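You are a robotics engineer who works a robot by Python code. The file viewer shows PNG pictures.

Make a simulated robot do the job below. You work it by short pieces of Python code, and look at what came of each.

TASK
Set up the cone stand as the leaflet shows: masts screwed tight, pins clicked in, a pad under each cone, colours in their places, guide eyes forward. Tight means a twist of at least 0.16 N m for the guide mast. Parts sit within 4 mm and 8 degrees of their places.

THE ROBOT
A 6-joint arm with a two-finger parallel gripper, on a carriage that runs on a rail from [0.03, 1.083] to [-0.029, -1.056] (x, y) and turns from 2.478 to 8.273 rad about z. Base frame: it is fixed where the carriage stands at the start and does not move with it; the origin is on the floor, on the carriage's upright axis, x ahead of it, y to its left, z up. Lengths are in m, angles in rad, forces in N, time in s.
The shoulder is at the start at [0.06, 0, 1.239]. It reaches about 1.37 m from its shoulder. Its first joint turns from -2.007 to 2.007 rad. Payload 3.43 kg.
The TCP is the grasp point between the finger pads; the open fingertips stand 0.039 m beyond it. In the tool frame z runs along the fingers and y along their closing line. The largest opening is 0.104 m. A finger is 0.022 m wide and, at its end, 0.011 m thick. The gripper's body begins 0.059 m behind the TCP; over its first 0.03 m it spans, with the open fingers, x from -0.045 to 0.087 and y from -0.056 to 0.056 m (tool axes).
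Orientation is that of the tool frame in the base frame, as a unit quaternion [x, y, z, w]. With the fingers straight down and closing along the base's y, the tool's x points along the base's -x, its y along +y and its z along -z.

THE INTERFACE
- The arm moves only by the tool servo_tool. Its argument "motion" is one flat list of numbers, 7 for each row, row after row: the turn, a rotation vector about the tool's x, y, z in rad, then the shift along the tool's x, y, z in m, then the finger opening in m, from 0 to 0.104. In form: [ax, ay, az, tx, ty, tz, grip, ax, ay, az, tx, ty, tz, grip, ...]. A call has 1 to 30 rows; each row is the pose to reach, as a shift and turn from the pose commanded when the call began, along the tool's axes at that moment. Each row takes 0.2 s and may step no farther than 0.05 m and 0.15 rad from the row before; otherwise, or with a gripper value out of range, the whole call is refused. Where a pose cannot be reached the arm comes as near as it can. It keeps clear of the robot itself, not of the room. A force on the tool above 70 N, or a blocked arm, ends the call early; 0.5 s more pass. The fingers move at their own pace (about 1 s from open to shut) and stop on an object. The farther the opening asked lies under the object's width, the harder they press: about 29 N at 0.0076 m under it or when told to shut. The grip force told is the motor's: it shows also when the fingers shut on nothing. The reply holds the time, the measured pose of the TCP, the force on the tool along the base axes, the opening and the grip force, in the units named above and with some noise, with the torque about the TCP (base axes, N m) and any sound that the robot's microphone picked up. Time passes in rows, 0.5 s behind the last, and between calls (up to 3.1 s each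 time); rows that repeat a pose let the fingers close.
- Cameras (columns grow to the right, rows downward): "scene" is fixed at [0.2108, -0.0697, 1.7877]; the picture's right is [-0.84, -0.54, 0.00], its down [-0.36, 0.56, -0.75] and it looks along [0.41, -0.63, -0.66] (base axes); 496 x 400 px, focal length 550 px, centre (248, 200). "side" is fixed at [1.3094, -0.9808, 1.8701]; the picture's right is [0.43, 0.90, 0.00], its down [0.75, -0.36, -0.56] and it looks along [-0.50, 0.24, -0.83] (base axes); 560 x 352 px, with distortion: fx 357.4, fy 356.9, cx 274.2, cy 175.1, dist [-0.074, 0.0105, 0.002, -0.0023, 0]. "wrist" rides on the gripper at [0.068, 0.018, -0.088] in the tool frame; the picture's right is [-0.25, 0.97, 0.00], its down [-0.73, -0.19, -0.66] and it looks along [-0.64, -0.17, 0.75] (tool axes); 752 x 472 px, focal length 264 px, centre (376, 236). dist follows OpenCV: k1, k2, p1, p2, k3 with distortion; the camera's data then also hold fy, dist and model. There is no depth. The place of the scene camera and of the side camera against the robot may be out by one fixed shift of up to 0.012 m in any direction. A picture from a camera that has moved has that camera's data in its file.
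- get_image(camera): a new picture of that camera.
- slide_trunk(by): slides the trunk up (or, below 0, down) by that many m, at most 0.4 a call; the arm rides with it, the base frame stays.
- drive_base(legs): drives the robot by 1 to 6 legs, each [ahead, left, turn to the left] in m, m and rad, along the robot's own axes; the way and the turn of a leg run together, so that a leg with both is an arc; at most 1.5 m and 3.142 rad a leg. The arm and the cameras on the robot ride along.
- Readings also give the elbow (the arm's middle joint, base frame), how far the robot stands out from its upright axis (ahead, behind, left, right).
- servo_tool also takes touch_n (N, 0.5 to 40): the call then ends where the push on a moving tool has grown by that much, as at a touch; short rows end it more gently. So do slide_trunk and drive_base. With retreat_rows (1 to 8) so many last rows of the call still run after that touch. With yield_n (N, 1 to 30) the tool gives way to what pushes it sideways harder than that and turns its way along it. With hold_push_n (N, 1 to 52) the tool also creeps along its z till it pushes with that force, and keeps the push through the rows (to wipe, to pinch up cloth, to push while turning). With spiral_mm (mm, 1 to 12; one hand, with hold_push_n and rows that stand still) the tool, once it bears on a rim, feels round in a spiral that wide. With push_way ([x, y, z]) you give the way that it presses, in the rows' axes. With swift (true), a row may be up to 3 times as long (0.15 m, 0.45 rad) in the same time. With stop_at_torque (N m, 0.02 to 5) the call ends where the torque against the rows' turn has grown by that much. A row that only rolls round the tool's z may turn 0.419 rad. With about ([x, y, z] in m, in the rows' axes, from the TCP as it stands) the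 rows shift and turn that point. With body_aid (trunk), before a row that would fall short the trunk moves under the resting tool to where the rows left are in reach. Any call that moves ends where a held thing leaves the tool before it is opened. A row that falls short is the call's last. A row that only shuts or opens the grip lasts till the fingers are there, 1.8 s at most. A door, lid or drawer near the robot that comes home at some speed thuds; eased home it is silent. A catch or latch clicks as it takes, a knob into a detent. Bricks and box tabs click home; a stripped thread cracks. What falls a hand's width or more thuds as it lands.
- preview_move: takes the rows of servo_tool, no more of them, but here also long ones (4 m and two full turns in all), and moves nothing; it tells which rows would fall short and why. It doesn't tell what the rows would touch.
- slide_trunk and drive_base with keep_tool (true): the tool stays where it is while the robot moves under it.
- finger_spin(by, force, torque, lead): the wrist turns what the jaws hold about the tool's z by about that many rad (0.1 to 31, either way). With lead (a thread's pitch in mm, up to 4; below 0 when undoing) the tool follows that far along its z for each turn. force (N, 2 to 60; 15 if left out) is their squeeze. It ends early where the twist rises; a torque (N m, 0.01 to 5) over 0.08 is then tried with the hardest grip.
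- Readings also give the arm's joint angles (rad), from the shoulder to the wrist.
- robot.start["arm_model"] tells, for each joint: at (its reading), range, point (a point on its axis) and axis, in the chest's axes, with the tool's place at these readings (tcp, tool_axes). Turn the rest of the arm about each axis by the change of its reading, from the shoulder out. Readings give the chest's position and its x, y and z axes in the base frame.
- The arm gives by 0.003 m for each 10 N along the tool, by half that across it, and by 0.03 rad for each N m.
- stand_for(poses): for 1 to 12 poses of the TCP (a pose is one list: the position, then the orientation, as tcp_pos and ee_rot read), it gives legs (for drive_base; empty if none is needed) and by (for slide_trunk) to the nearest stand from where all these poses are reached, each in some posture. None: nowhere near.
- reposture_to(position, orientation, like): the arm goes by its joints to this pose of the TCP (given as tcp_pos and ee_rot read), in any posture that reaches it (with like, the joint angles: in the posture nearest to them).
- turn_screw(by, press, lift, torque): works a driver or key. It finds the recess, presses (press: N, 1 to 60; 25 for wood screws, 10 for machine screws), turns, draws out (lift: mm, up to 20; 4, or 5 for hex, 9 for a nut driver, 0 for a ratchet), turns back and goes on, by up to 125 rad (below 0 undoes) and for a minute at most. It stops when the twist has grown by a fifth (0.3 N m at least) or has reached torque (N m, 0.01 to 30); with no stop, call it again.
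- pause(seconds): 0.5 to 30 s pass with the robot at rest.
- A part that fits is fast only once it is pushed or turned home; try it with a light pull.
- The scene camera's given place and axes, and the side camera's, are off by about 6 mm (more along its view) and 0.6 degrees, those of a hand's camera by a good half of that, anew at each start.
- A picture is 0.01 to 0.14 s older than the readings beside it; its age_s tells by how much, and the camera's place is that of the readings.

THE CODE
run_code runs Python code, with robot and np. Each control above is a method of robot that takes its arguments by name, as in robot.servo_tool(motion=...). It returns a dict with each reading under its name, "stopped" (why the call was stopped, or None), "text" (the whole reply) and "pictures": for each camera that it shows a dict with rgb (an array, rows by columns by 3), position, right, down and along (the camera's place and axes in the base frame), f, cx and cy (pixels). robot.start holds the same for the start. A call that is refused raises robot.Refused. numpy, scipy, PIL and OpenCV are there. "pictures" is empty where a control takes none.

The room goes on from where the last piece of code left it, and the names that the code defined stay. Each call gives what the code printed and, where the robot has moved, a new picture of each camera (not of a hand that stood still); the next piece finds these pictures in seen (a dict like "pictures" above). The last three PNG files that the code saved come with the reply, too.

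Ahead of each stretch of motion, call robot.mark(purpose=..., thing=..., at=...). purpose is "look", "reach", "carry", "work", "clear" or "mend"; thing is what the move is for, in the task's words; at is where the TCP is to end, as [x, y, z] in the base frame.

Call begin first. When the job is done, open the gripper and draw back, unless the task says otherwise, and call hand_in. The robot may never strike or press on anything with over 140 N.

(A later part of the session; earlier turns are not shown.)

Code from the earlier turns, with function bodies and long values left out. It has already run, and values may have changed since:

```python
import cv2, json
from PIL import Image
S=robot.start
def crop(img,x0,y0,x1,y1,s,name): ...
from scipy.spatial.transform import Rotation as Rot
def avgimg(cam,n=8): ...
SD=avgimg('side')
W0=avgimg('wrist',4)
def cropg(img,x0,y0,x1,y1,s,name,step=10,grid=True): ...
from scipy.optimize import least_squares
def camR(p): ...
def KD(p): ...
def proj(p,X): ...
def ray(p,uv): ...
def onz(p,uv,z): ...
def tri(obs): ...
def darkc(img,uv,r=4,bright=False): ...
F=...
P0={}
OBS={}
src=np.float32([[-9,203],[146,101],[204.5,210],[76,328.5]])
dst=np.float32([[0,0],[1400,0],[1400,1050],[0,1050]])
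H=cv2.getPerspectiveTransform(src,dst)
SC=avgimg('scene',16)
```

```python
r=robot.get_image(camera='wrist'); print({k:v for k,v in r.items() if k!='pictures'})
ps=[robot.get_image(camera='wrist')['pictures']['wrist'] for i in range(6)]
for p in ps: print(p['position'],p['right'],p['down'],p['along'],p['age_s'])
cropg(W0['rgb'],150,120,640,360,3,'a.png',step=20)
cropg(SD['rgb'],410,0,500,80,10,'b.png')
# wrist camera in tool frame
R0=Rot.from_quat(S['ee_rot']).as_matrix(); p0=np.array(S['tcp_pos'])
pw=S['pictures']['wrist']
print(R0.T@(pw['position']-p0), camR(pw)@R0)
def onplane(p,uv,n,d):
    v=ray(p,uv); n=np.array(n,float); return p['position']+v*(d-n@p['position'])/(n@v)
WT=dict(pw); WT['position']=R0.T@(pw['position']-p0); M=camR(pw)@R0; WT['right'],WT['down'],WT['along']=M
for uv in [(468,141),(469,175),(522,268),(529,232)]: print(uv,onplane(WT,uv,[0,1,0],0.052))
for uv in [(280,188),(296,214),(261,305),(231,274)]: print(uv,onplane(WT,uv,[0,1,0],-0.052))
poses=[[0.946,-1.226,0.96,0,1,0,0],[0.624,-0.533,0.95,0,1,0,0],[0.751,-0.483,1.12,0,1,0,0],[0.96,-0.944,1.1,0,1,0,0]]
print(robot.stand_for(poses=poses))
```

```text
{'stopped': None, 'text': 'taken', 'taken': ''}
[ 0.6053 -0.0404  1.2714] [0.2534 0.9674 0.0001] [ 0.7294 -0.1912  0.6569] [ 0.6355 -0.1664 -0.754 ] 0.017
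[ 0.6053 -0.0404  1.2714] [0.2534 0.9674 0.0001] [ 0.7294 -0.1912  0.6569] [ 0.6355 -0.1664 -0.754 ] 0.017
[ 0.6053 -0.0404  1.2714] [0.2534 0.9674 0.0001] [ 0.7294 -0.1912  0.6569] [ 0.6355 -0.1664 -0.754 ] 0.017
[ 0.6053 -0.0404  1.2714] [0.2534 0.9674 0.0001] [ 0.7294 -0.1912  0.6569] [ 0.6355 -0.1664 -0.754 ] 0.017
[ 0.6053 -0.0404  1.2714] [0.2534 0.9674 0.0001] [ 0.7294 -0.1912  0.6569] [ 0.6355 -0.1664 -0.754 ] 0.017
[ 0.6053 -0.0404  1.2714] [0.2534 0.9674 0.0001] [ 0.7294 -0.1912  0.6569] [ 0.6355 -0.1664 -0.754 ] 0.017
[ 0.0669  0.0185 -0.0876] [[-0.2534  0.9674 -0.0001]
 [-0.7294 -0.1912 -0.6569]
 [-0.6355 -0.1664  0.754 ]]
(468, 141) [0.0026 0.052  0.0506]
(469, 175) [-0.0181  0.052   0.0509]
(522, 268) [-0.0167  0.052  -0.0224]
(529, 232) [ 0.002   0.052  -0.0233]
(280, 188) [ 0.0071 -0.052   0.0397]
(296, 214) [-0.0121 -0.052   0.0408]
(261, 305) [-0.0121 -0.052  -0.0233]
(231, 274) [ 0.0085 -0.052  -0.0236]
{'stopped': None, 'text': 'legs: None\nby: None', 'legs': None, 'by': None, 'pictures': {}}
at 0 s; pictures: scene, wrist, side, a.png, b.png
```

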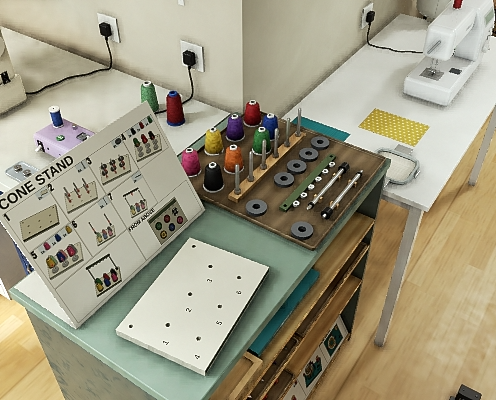

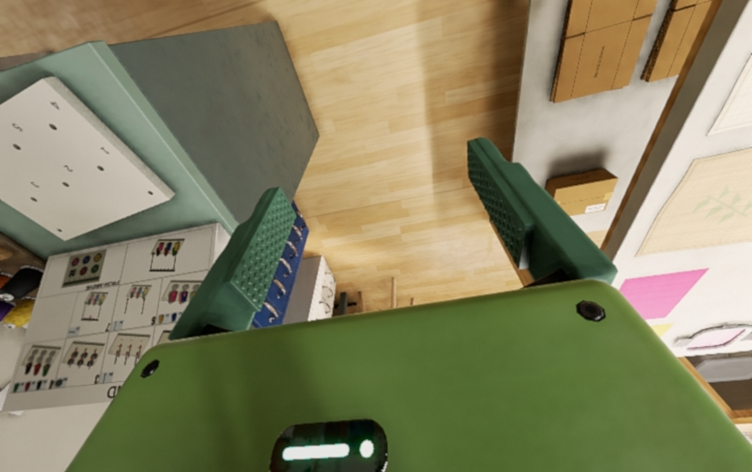

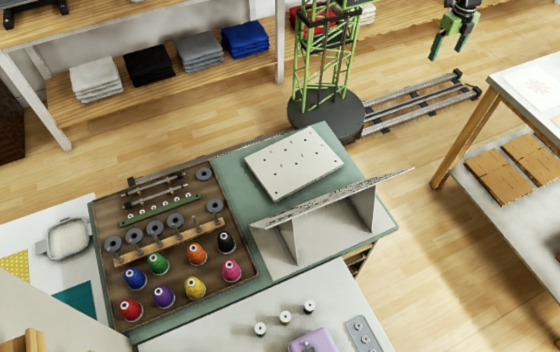

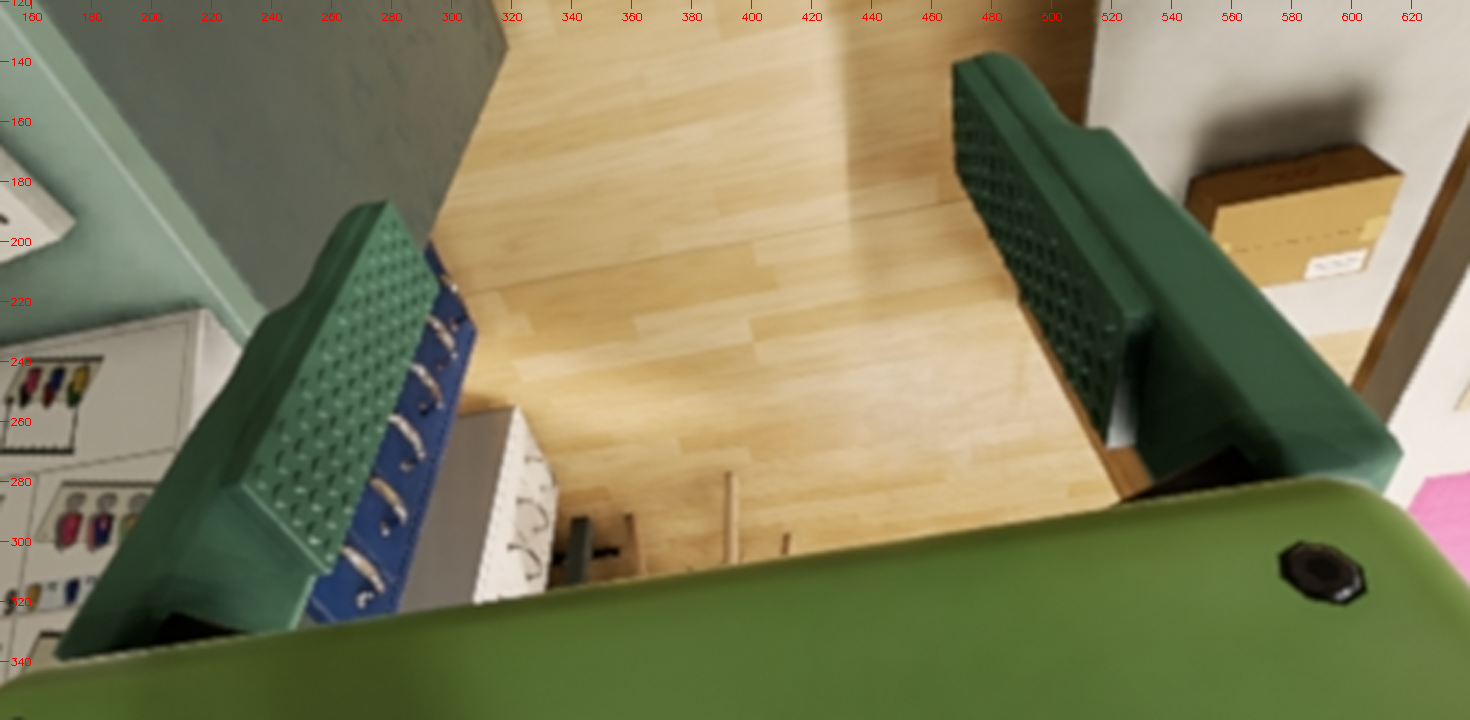

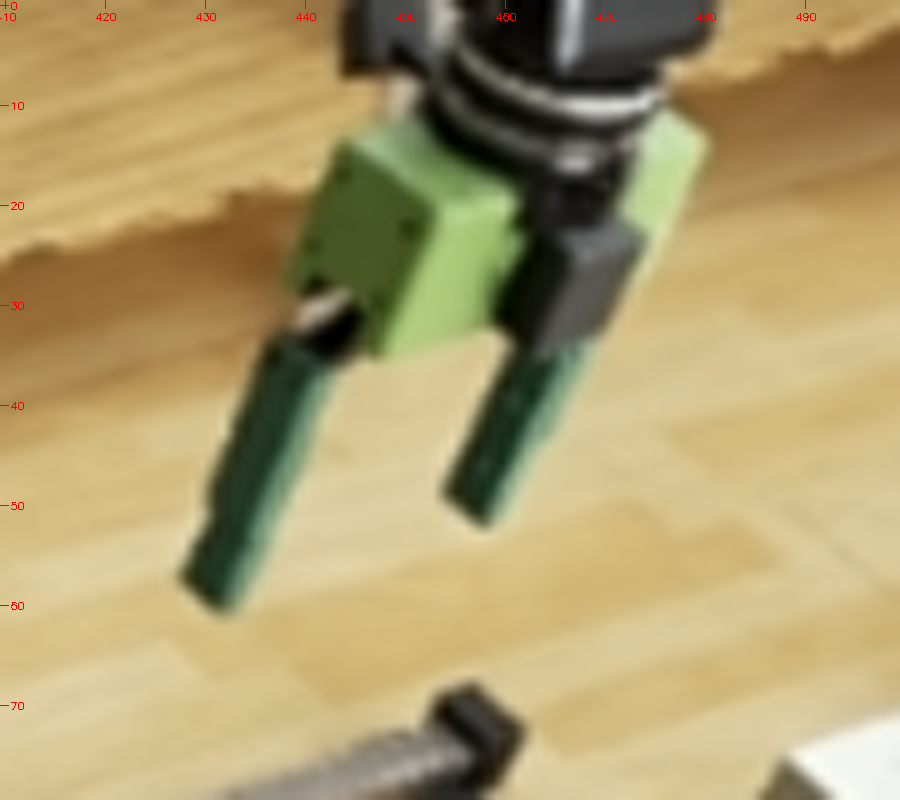

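```python
AM=S['arm_model']; JI=[0,1,3,4,5,6]
AT=np.array(AM['at']); RG=np.array(AM['range']); PT=np.array(AM['point']); AX=np.array(AM['axis'])
def fk(q,chest=(0,0,0),Rc=np.eye(3),allp=False):
    R=np.eye(3); t=np.zeros(3); pts=[]
    for j in JI:
        a=AX[j]/np.linalg.norm(AX[j]); Rj=Rot.from_rotvec(a*(q[j]-AT[j])).as_matrix()
        pts.append(Rc@(R@PT[j]+t)+chest)
        t=t+R@(PT[j]-Rj@PT[j]); R=R@Rj
    p=Rc@(R@np.array(AM['tcp'])+t)+chest; Rt=Rc@R@np.array(AM['tool_axes']).T
    return (p,Rt,pts) if allp else (p,Rt)
def ik(p,R,q0,chest,Rc=np.eye(3)):
    def f(x):
        q=np.zeros(7); q[JI]=x; pp,RR=fk(q,np.array(chest),Rc)
        return np.r_[pp-p,0.3*Rot.from_matrix(RR@R.T).as_rotvec()]
    s=least_squares(f,np.array(q0)[JI]); q=np.zeros(7); q[JI]=s.x
    return q,np.linalg.norm(s.fun),bool(np.all(q[JI]>RG[JI,0]) and np.all(q[JI]<RG[JI,1]))
RD=np.array([[-1.,0,0],[0,1,0],[0,0,-1]])
def Rz(a): return Rot.from_rotvec([0,0,a]).as_matrix()
def Rx(a): return Rot.from_rotvec([a,0,0]).as_matrix()
def Ry(a): return Rot.from_rotvec([0,a,0]).as_matrix()
for yb in(-0.7,-0.8,-0.9):
    ch=np.array([0.0276*yb,yb,1.2378]); print(yb)
    for p in poses+[[0.577,-1.07,0.92],[0.577,-0.8,1.15]]:
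        q,e,ok=ik(np.array(p[:3]),RD,AT,ch); print(p[:3],q,round(e,4),ok)
print(robot.stand_for(poses=poses[1:3]))
print(robot.stand_for(poses=poses[:1]))
```

```text
-0.7
[0.946, -1.226, 0.96] [ 0.5263  1.218   0.      1.0459 -0.0001  0.8779 -0.5264] 0.0 True
[0.624, -0.533, 0.95] [-0.279   0.9085  0.      2.2598 -0.0015 -0.0265  0.2803] 0.0 True
[0.751, -0.483, 1.12] [-0.2966  0.7255  0.      1.9448 -0.      0.4715  0.2964] 0.0 True
[0.96, -0.944, 1.1] [ 0.2593  0.9505  0.      1.3896 -0.0001  0.8017 -0.2595] 0.0 True
[0.577, -1.07, 0.92] [ 0.6038  0.9641  0.      2.1517  0.0014  0.026  -0.6053] 0.0 True
[0.577, -0.8, 1.15] [ 0.1842  0.5473  0.      2.3716  0.0001  0.2229 -0.1844] 0.0 True
-0.8
[0.946, -1.226, 0.96] [ 0.4386  1.1562  0.      1.2178 -0.0001  0.7678 -0.4387] 0.0 True
[0.624, -0.533, 0.95] [-0.4276  0.9152  0.      2.1776  0.0007  0.0489  0.4267] 0.0 True
[0.751, -0.483, 1.12] [-0.4184  0.7567  0.      1.854  -0.      0.5311  0.4183] 0.0 True
[0.96, -0.944, 1.1] [ 0.1548  0.9294  0.      1.4452 -0.0001  0.7672 -0.155 ] 0.0 True
[0.577, -1.07, 0.92] [ 0.4642  0.9581  0.      2.2587 -0.0006 -0.075  -0.4638] 0.0 True
[0.577, -0.8, 1.15] [-0.0001  0.5437  0.      2.3853  0.0001  0.2128 -0.0001] 0.0 True
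-0.9
[0.946, -1.226, 0.96] [ 0.3436  1.1139  0.      1.3403 -0.      0.6875 -0.3437] 0.0 True
[0.624, -0.533, 0.95] [-0.5575  0.9305  0.      2.0652  0.0002  0.1461  0.5571] 0.0 True
[0.751, -0.483, 1.12] [-0.5276  0.8     0.      1.7327 -0.      0.6091  0.5274] 0.0 True
[0.96, -0.944, 1.1] [ 0.0474  0.921   0.      1.4675 -0.0001  0.7533 -0.0476] 0.0 True
[0.577, -1.07, 0.92] [ 0.3039  0.9589  0.      2.3343 -0.0003 -0.1514 -0.3037] 0.0 True
[0.577, -0.8, 1.15] [-0.1826  0.5505  0.      2.3601  0.0001  0.2312  0.1824] 0.0 True
{'stopped': None, 'text': 'legs: [[-0.0028, -0.1019, 0.0], [0.0, 0.0, -0.262]]\nby: 0.0', 'legs': [[-0.0028, -0.1019, 0.0], [0.0, 0.0, -0.262]], 'by': 0.0, 'pictures': {}}
{'stopped': None, 'text': 'legs: [[-0.0285, -1.0285, 0.0]]\nby: 0.0', 'legs': [[-0.0285, -1.0285, 0.0]], 'by': 0.0, 'pictures': {}}
at 0 s; pictures: scene, wrist, side
```

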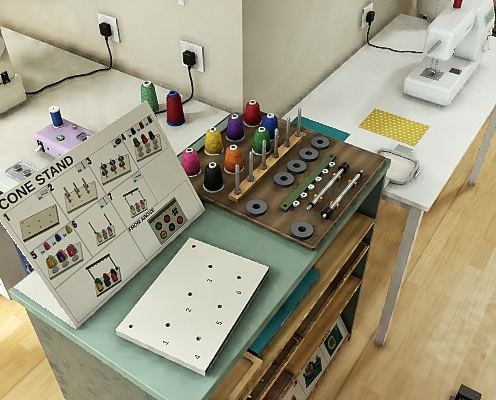

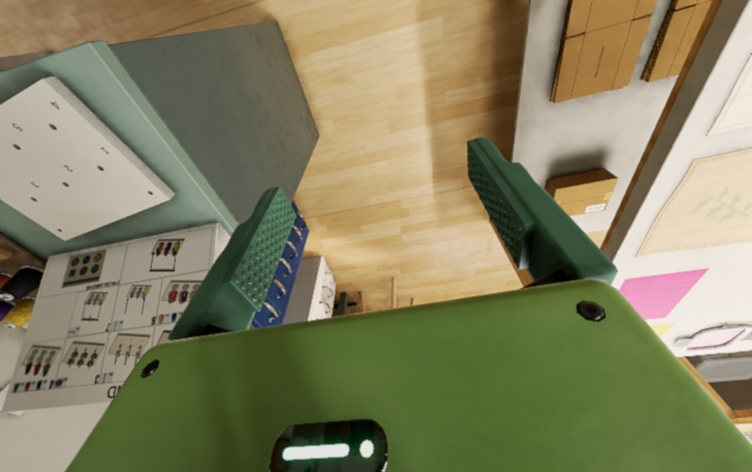

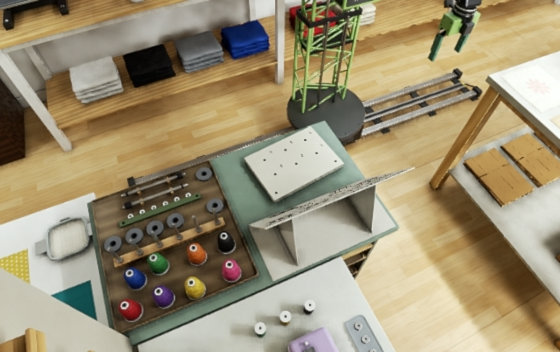

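```python
def RT(z,x):
    z=np.array(z,float);x=np.array(x,float); return np.array([x,np.cross(z,x),z]).T
def slerp(Ra,Rb,s): return Rot.from_rotvec(s*Rot.from_matrix(Rb@Ra.T).as_rotvec()).as_matrix()@Ra
def chain(seq,ch,q=None,verbose=True):
    q=AT.copy() if q is None else q; prev=None; out=[]
    for nm,p,R in seq:
        p=np.array(p,float); mn=9; okk=True; mx=0
        if prev is None: q,e,ok=ik(p,R,q,ch)
        else:
            for s in np.linspace(0,1,13)[1:]:
                qn,e,ok=ik(prev[0]+(p-prev[0])*s,slerp(prev[1],R,s),q,ch); mx=max(mx,np.abs(qn-q).max()); q=qn; mn=min(mn,abs(q[5])); okk&=ok and e<1e-3
        prev=(p,R)
        if verbose: print(f'{nm:8s}',q[JI].round(2),'min|j6|',round(mn,2),'maxstep',round(mx,2),okk)
    return q
th=np.radians(30);s_,c_=np.sin(th),np.cos(th)
RA=RT([0,-s_,-c_],[0,c_,-s_]); RB=RT([0,s_,-c_],[0,-c_,-s_])
for yb,zc in((-0.8,0.95),(-0.8,0.85),(-0.9,0.9)):
    ch=np.array([0.0276*yb,yb,zc]); print(yb,zc)
    chain([('red',[0.946,-1.226,0.96],RD),('h4',[0.624,-0.533,0.93],RD),('pad0',[0.6,-0.9,0.92],RD),
     ('A',[0.622,-1.05,0.92],RA),('Aup',[0.778,-0.74,1.02],Rx(np.pi/2)@RA),('top',[0.778,-0.72,1.12],Rz(-np.pi/2)@RD),
     ('mid',[0.65,-0.9,1.2],RD),('B',[0.577,-1.09,0.92],RB),('Bup',[0.751,-0.46,1.02],Rx(-np.pi/2)@RB),('top',[0.751,-0.483,1.12],Rz(np.pi/2)@RD)],ch)
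```

```text
-0.8 0.95
red      [ 0.44  0.9   1.13 -0.    1.1  -0.44] min|j6| 9 maxstep 0 True
h4       [-0.43  0.52  2.12 -0.    0.5   0.43] min|j6| 0.5 maxstep 0.17 True
pad0     [ 0.18  0.47  2.28  0.    0.39 -0.18] min|j6| 0.38 maxstep 0.05 True
A        [ 0.24  0.54  2.24 -1.18  0.55  2.42] min|j6| 0.27 maxstep 0.3 True
Aup      [0.17 0.64 1.89 1.13 1.24 0.64] min|j6| 0.48 maxstep 0.32 True
top      [-0.11  0.44  1.72 -0.    0.98  1.68] min|j6| 0.93 maxstep 0.11 True
mid      [ 0.16  0.23  1.88 -0.    1.03 -0.16] min|j6| 0.98 maxstep 0.16 True
B        [ 0.64  0.59  2.09  0.55  0.87 -2.65] min|j6| 0.76 maxstep 0.24 True
Bup      [-0.64  0.78  1.54 -0.77  1.6  -0.63] min|j6| 0.5 maxstep 0.36 True
top      [-0.42  0.49  1.64 -0.    1.02 -1.15] min|j6| 1.02 maxstep 0.09 True
-0.8 0.85
red      [ 0.44  0.85  1.02 -0.    1.27 -0.44] min|j6| 9 maxstep 0 True
h4       [-0.43  0.4   2.04 -0.    0.7   0.43] min|j6| 0.7 maxstep 0.18 True
pad0     [ 0.18  0.34  2.2  -0.    0.61 -0.18] min|j6| 0.61 maxstep 0.05 True
A        [ 0.24  0.4   2.17 -0.92  0.66  2.1 ] min|j6| 0.47 maxstep 0.22 True
Aup      [0.17 0.54 1.82 1.08 1.32 0.8 ] min|j6| 0.65 maxstep 0.25 True
top      [-0.11  0.39  1.59 -0.    1.17  1.68] min|j6| 1.11 maxstep 0.1 True
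mid      [ 0.16  0.18  1.72 -0.    1.24 -0.16] min|j6| 1.17 maxstep 0.16 True
B        [ 0.64  0.47  2.02  0.49  1.04 -2.54] min|j6| 0.95 maxstep 0.22 True
Bup      [-0.64  0.7   1.47 -0.78  1.71 -0.74] min|j6| 0.71 maxstep 0.28 True
top      [-0.42  0.44  1.5  -0.    1.21 -1.15] min|j6| 1.21 maxstep 0.08 True
-0.9 0.9
red      [ 0.34  0.82  1.22 -0.    1.11 -0.34] min|j6| 9 maxstep 0 True
h4       [-0.56  0.51  1.98 -0.    0.66  0.56] min|j6| 0.66 maxstep 0.15 True
pad0     [-0.    0.39  2.26 -0.    0.49 -0.  ] min|j6| 0.49 maxstep 0.05 True
A        [ 0.07  0.46  2.23 -0.96  0.65  2.34] min|j6| 0.4 maxstep 0.24 True
Aup      [0.03 0.58 1.88 1.2  1.2  0.75] min|j6| 0.6 maxstep 0.25 True
top      [-0.24  0.44  1.61 -0.    1.09  1.81] min|j6| 0.98 maxstep 0.11 True
mid      [-0.    0.19  1.82 -0.    1.13  0.  ] min|j6| 1.09 maxstep 0.15 True
B        [ 0.5   0.48  2.17  0.62  0.86 -2.57] min|j6| 0.78 maxstep 0.24 True
Bup      [-0.72  0.82  1.31 -0.73  1.79 -0.71] min|j6| 0.59 maxstep 0.33 True
top      [-0.53  0.53  1.45 -0.    1.17 -1.04] min|j6| 1.17 maxstep 0.08 True
at 0 s; pictures: none, as the robot has not moved
```

```python
VIEWS=[]
def show(r,keys=('t','tcp_pos','ee_rot','contact_force','wrist_torque','width','finger_force','stopped')):
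    print(' | '.join(f"{k}:{r.get(k)}" for k in keys))
    base=('t','tcp_pos','ee_rot','contact_force','wrist_torque','width','finger_force','joint angles','elbow','trunk travel','robot x','stands out','chest pos','chest axes')
    for l in r['text'].split('\n'):
        if not l.startswith(base): print('   >>',l)
def snap(r,name,n=3):
    p=avgimg('wrist',n); p['tcp']=np.array(r['tcp_pos']); p['R']=Rot.from_quat(r['ee_rot']).as_matrix(); p['name']=name; p['q']=np.array(r['joint angles']); p['chest']=np.array(r['chest position']); p['width']=r['width']
    VIEWS.append(p); return p
W0.update(tcp=p0,R=R0,name='start',q=np.array(S['joint angles']),chest=np.array(S['chest position']),width=0.104); VIEWS.append(W0)
robot.mark(purpose='reach',thing='first pin',at=[0.65,-0.86,1.184])
r=robot.drive_base(legs=[[-0.022,-0.8,0]]); print(r['text'])
V=snap(r,'drv')
```

```text
t: 4.7
tcp_pos: [0.6508, -0.8707, 1.183]
ee_rot: [-0.005, 1.0, 0.001, 0.001]
contact_force: [0.9, 0.4, 0.1]
wrist_torque: [-0.03, 0.01, -0.04]
width: 0.104
finger_force: 0.0
joint angles: [0.096, 0.543, 0.0, 2.208, 0.0, 0.391, -0.098]
elbow: [0.4338, -0.8542, 1.8064]
trunk travel left (down, up): [-0.854, 0.136]
robot x, y, heading: [-0.0232, -0.8202, 0.013]
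stands out: [0.733, 0.299, 2.136, 0.472]
chest position: [-0.0227, -0.8174, 1.2385]
chest axes: [[0.9999, 0.0113, -0.0005], [-0.0113, 0.9999, 0.0], [0.0005, 0.0, 1.0]]
at 5 s; pictures: scene, wrist, side
```

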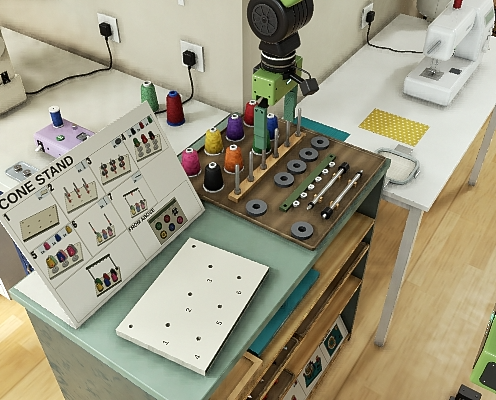

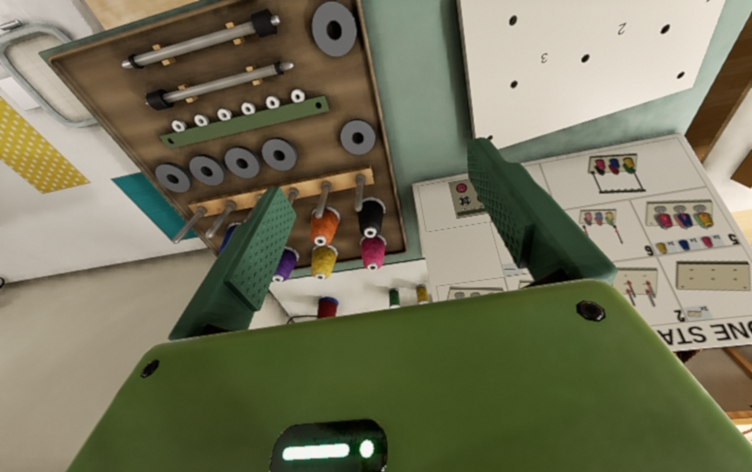

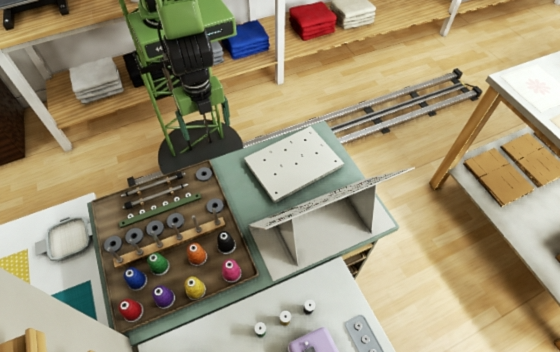

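```python
robot.mark(purpose='reach',thing='first pin',at=[0.651,-0.871,1.183])
r=robot.slide_trunk(by=-0.33,keep_tool=True); print(r['text'])
V=snap(r,'drv2')
for v in VIEWS: print(v['name'],v['R'].T@(v['position']-v['tcp']),(camR(v)@v['R']).ravel())
cropg(V['rgb'],100,0,400,280,4,'a.png',step=20)
cropg(V['rgb'],400,130,752,380,4,'b.png',step=20)
```

```text
t: 9.9
tcp_pos: [0.6497, -0.8716, 1.1841]
ee_rot: [-0.005, 1.0, 0.001, 0.001]
contact_force: [-0.2, 0.1, 0.1]
wrist_torque: [0.01, 0.0, 0.02]
width: 0.104
finger_force: 0.1
joint angles: [0.096, 0.208, 0.0, 1.859, 0.0, 1.075, -0.096]
elbow: [0.225, -0.835, 1.5752]
trunk travel left (down, up): [-0.524, 0.466]
robot x, y, heading: [-0.0233, -0.8205, 0.013]
stands out: [0.73, 0.3, 2.137, 0.472]
chest position: [-0.023, -0.82, 0.911]
chest axes: [[0.9999, 0.0113, 0.0001], [-0.0113, 0.9999, 0.0], [-0.0001, 0.0, 1.0]]
start [ 0.0669  0.0185 -0.0876] [-0.2534  0.9674 -0.0001 -0.7294 -0.1912 -0.6569 -0.6355 -0.1664  0.754 ]
drv [ 0.0673  0.0199 -0.0881] [-0.2517  0.9678  0.0017 -0.7314 -0.189  -0.6552 -0.6338 -0.1662  0.7555]
drv2 [ 0.0683  0.0206 -0.0878] [-0.2518  0.9678  0.0015 -0.7311 -0.1891 -0.6556 -0.6342 -0.1663  0.7551]
at 10 s; pictures: scene, wrist, side, a.png, b.png
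```

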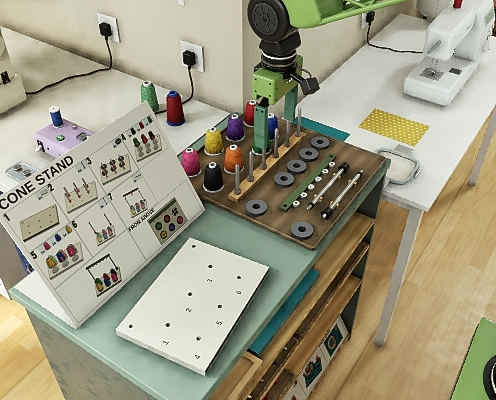

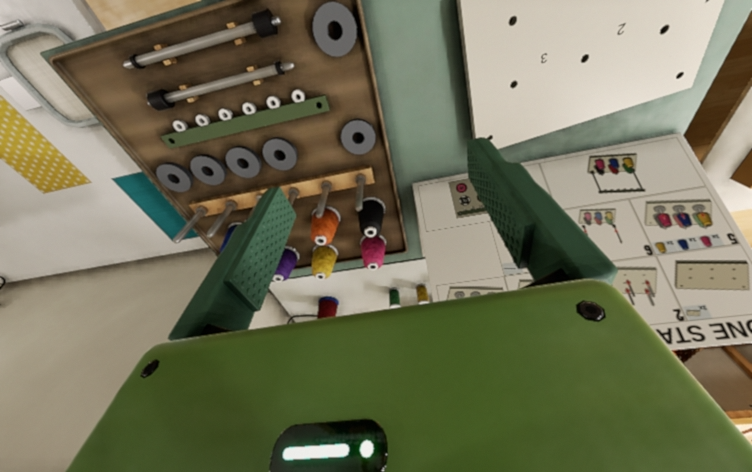

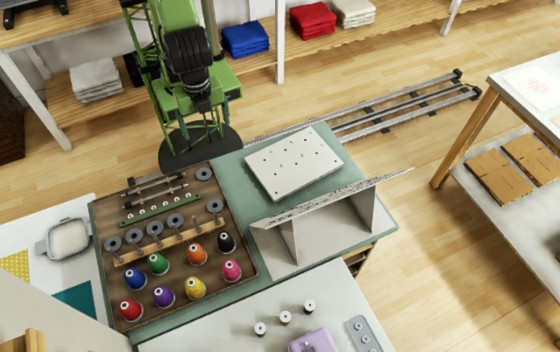

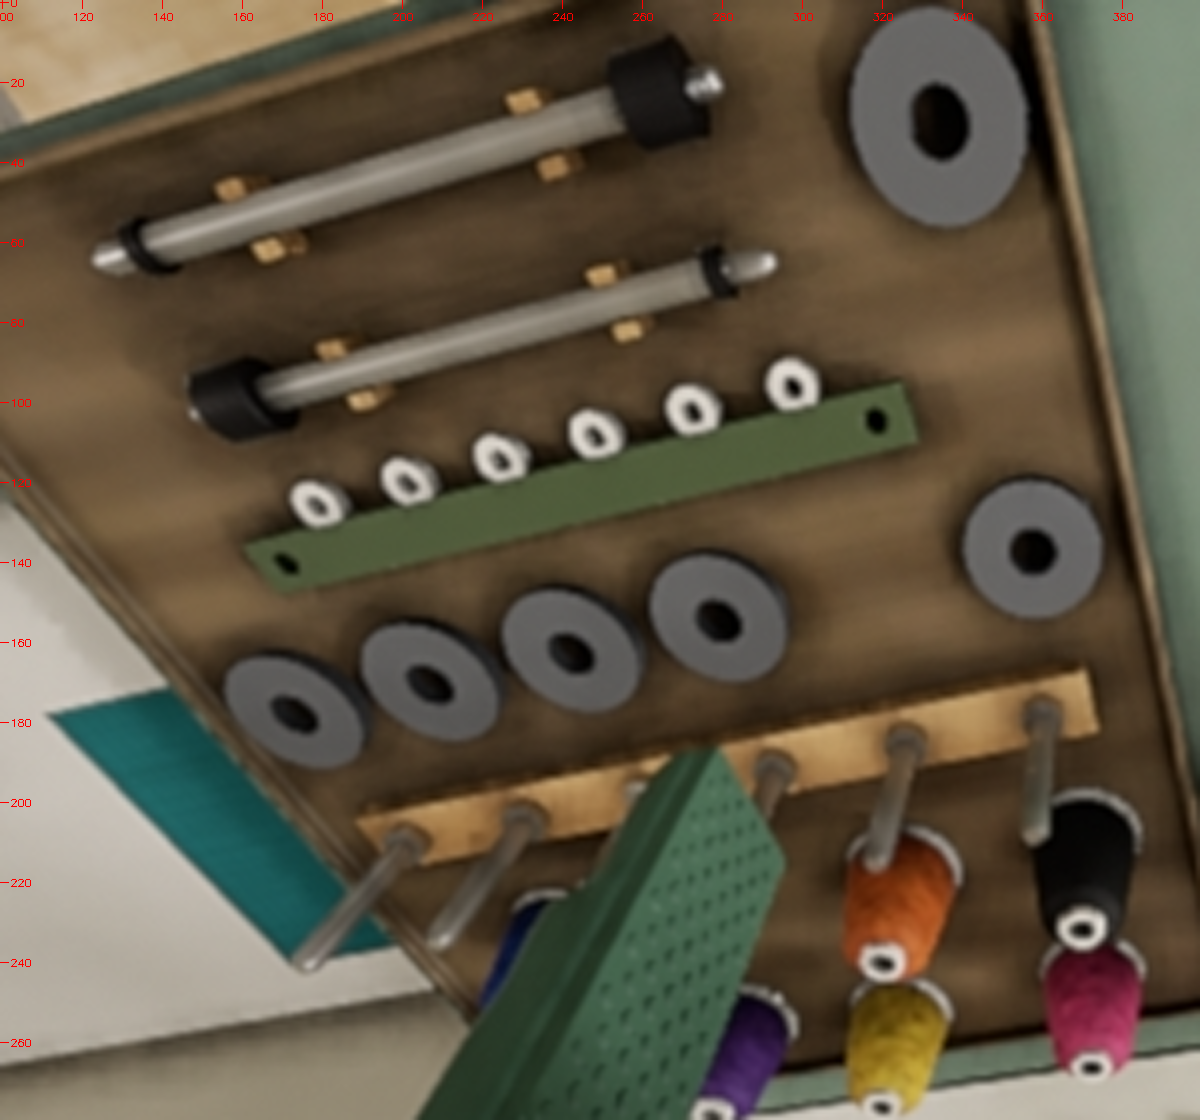

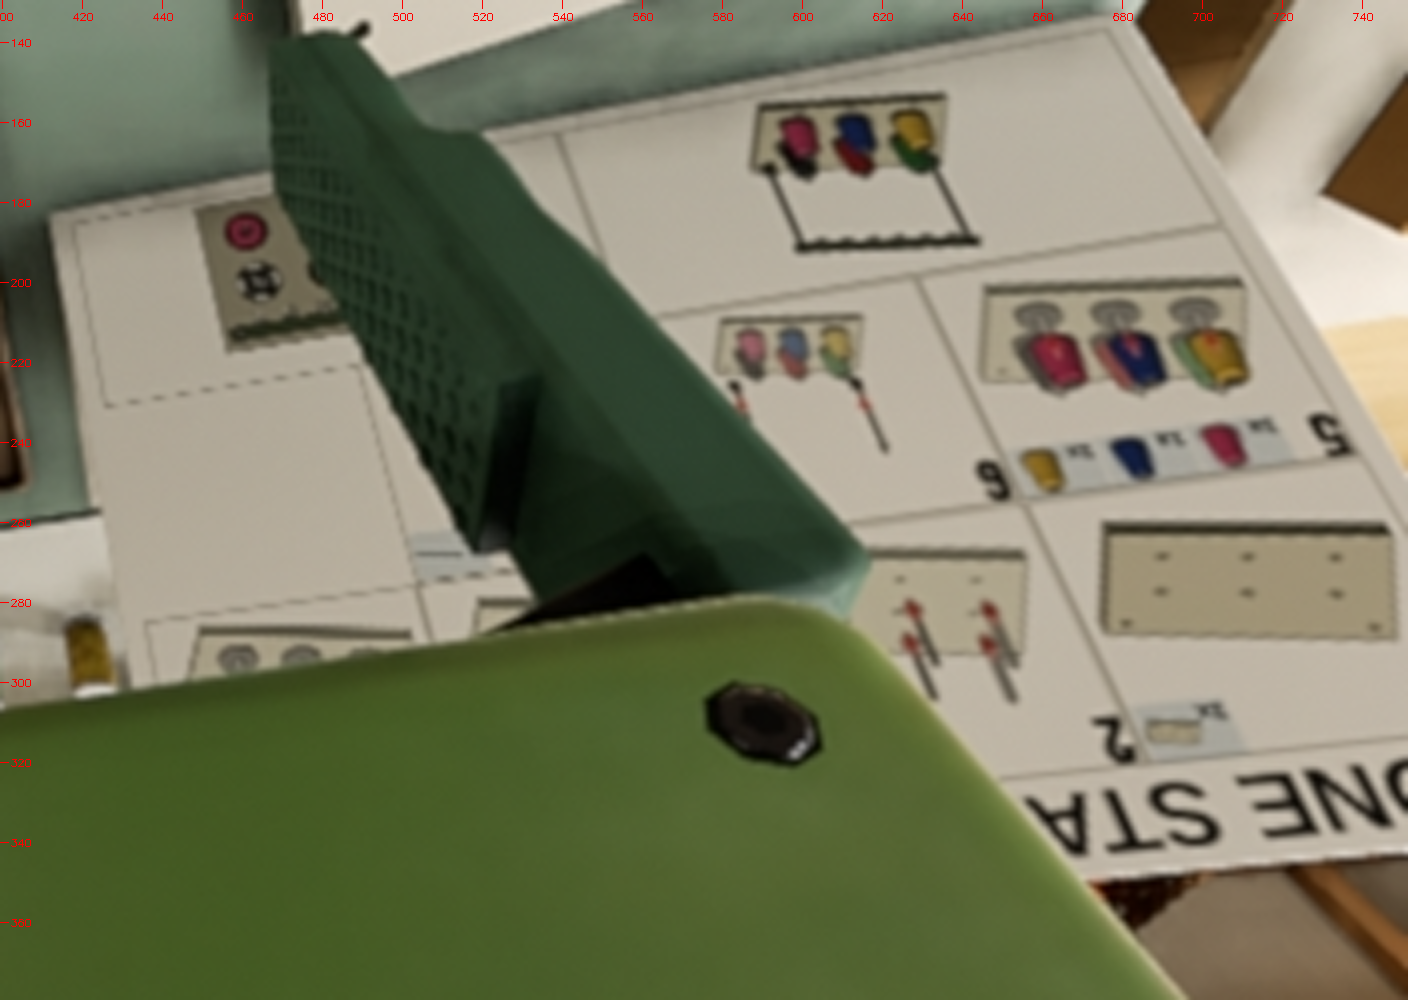

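```python
for v in VIEWS: print(v['name'],v['position'],v['tcp'],v['along'])
def blob(img,uv,rad,dark=True,thr=None):
    """centroid of the dark blob near uv, sub-pixel, by half-level contour on an upsampled patch"""
    u,v=uv; R=int(rad*2+3); x0,y0=int(round(u))-R,int(round(v))-R
    if x0<0 or y0<0 or x0+2*R+1>img.shape[1] or y0+2*R+1>img.shape[0]:
        pad=cv2.copyMakeBorder(img,R+2,R+2,R+2,R+2,cv2.BORDER_REPLICATE); g=pad[y0+R+2:y0+3*R+3,x0+R+2:x0+3*R+3]
    else: g=img[y0:y0+2*R+1,x0:x0+2*R+1]
    if g.shape[:2]!=(2*R+1,2*R+1): return None
    g=g.astype(np.float32).mean(2); s=8
    if not dark: g=255-g
    G=cv2.resize(g,None,fx=s,fy=s,interpolation=cv2.INTER_CUBIC)
    yy,xx=np.mgrid[:G.shape[0],:G.shape[1]]; X=(xx+.5)/s-.5+x0; Y=(yy+.5)/s-.5+y0; d=np.hypot(X-u,Y-v)
    lo=G[d<rad].min(); hi=np.percentile(G[(d>rad*1.2)&(d<rad*1.9+1)],65)
    t=lo+(hi-lo)*(0.6 if thr is None else thr)
    n,lab=cv2.connectedComponents((G<t).astype(np.uint8))
    i=np.unravel_index(np.argmin(np.where(d<rad,G,999)),G.shape); m=lab==lab[i]
    if lab[i]==0: return None
    return np.array([X[m].mean(),Y[m].mean()]),np.sqrt(m.sum()/np.pi)/s,hi-lo
for v in VIEWS:
    print(v['name'])
    for k in F:
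        uv=proj(v,P0[k])[0]
        if 3<uv[0]<748 and 3<uv[1]<290: print('  ',k,uv.round(1))
cropg(VIEWS[0]['rgb'],0,70,200,250,6,'a.png',step=10)
cropg(V['rgb'],450,0,730,150,5,'b.png',step=10)
A=cv2.resize(V['rgb'][125:325,440:560],None,fx=6,fy=6,interpolation=cv2.INTER_CUBIC); B=cv2.resize(V['rgb'][125:325,200:320],None,fx=6,fy=6,interpolation=cv2.INTER_CUBIC)
C=np.hstack([B,A]).astype(float); C=(255*(C/255)**0.6).astype(np.uint8); Image.fromarray(C).save('c.png')
```

```text
start [ 0.6053 -0.0404  1.2714] [ 0.6722 -0.0589  1.1838] [ 0.6355 -0.1664 -0.754 ]
drv [ 0.5831 -0.8517  1.271 ] [ 0.6508 -0.8707  1.183 ] [ 0.6369 -0.1583 -0.7546]
drv2 [ 0.581  -0.8519  1.2718] [ 0.6497 -0.8716  1.1841] [ 0.6373 -0.1584 -0.7542]
start
   h1 [ 97.1 178.1]
   h2 [ 63.1 194.9]
   h3 [ 30.5 209.8]
   h4 [ 49.1 137.8]
   h5 [ 13.4 158.3]
   mL [147.8 202.1]
   mR [ 57.2 240.3]
drv
   h1 [673.7  38.2]
   h2 [590.5  69.1]
   h3 [519.   95.1]
   h6 [517.8  32. ]
   mL [689.9  83.8]
   mR [494.1 148.7]
   pad1 [360.7 150.5]
   pad0 [336.3  44.2]
   pad2 [281.3 168.6]
   pad3 [244. 177.]
   pad4 [208.2 185.3]
   pad5 [174.4 192.7]
   black [373.2 245.5]
   pink [376.3 280.4]
   yellow [322.7 289.8]
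   orange [322.8 256.9]
   blue [230.8 271.2]
   green [259.4 260.3]
   barA [320.6 118.4]
   barB [171.5 155.3]
drv2
   h1 [672.5  40. ]
   h2 [589.9  70.7]
   h3 [518.7  96.4]
   h6 [517.5  33.9]
   mL [688.7  85.2]
   mR [493.9 149.7]
   pad1 [361.2 151.4]
   pad0 [337.  46.]
   pad2 [282.2 169.4]
   pad3 [245.  177.8]
   pad4 [209.3 186. ]
   pad5 [175.6 193.4]
   black [373.6 245.9]
   pink [376.7 280.7]
   yellow [323.2 290. ]
   orange [323.4 257.3]
   blue [231.8 271.5]
   green [260.3 260.7]
   barA [321.3 119.5]
   barB [172.9 156.2]
at 10 s; pictures: a.png, b.png, c.png
```

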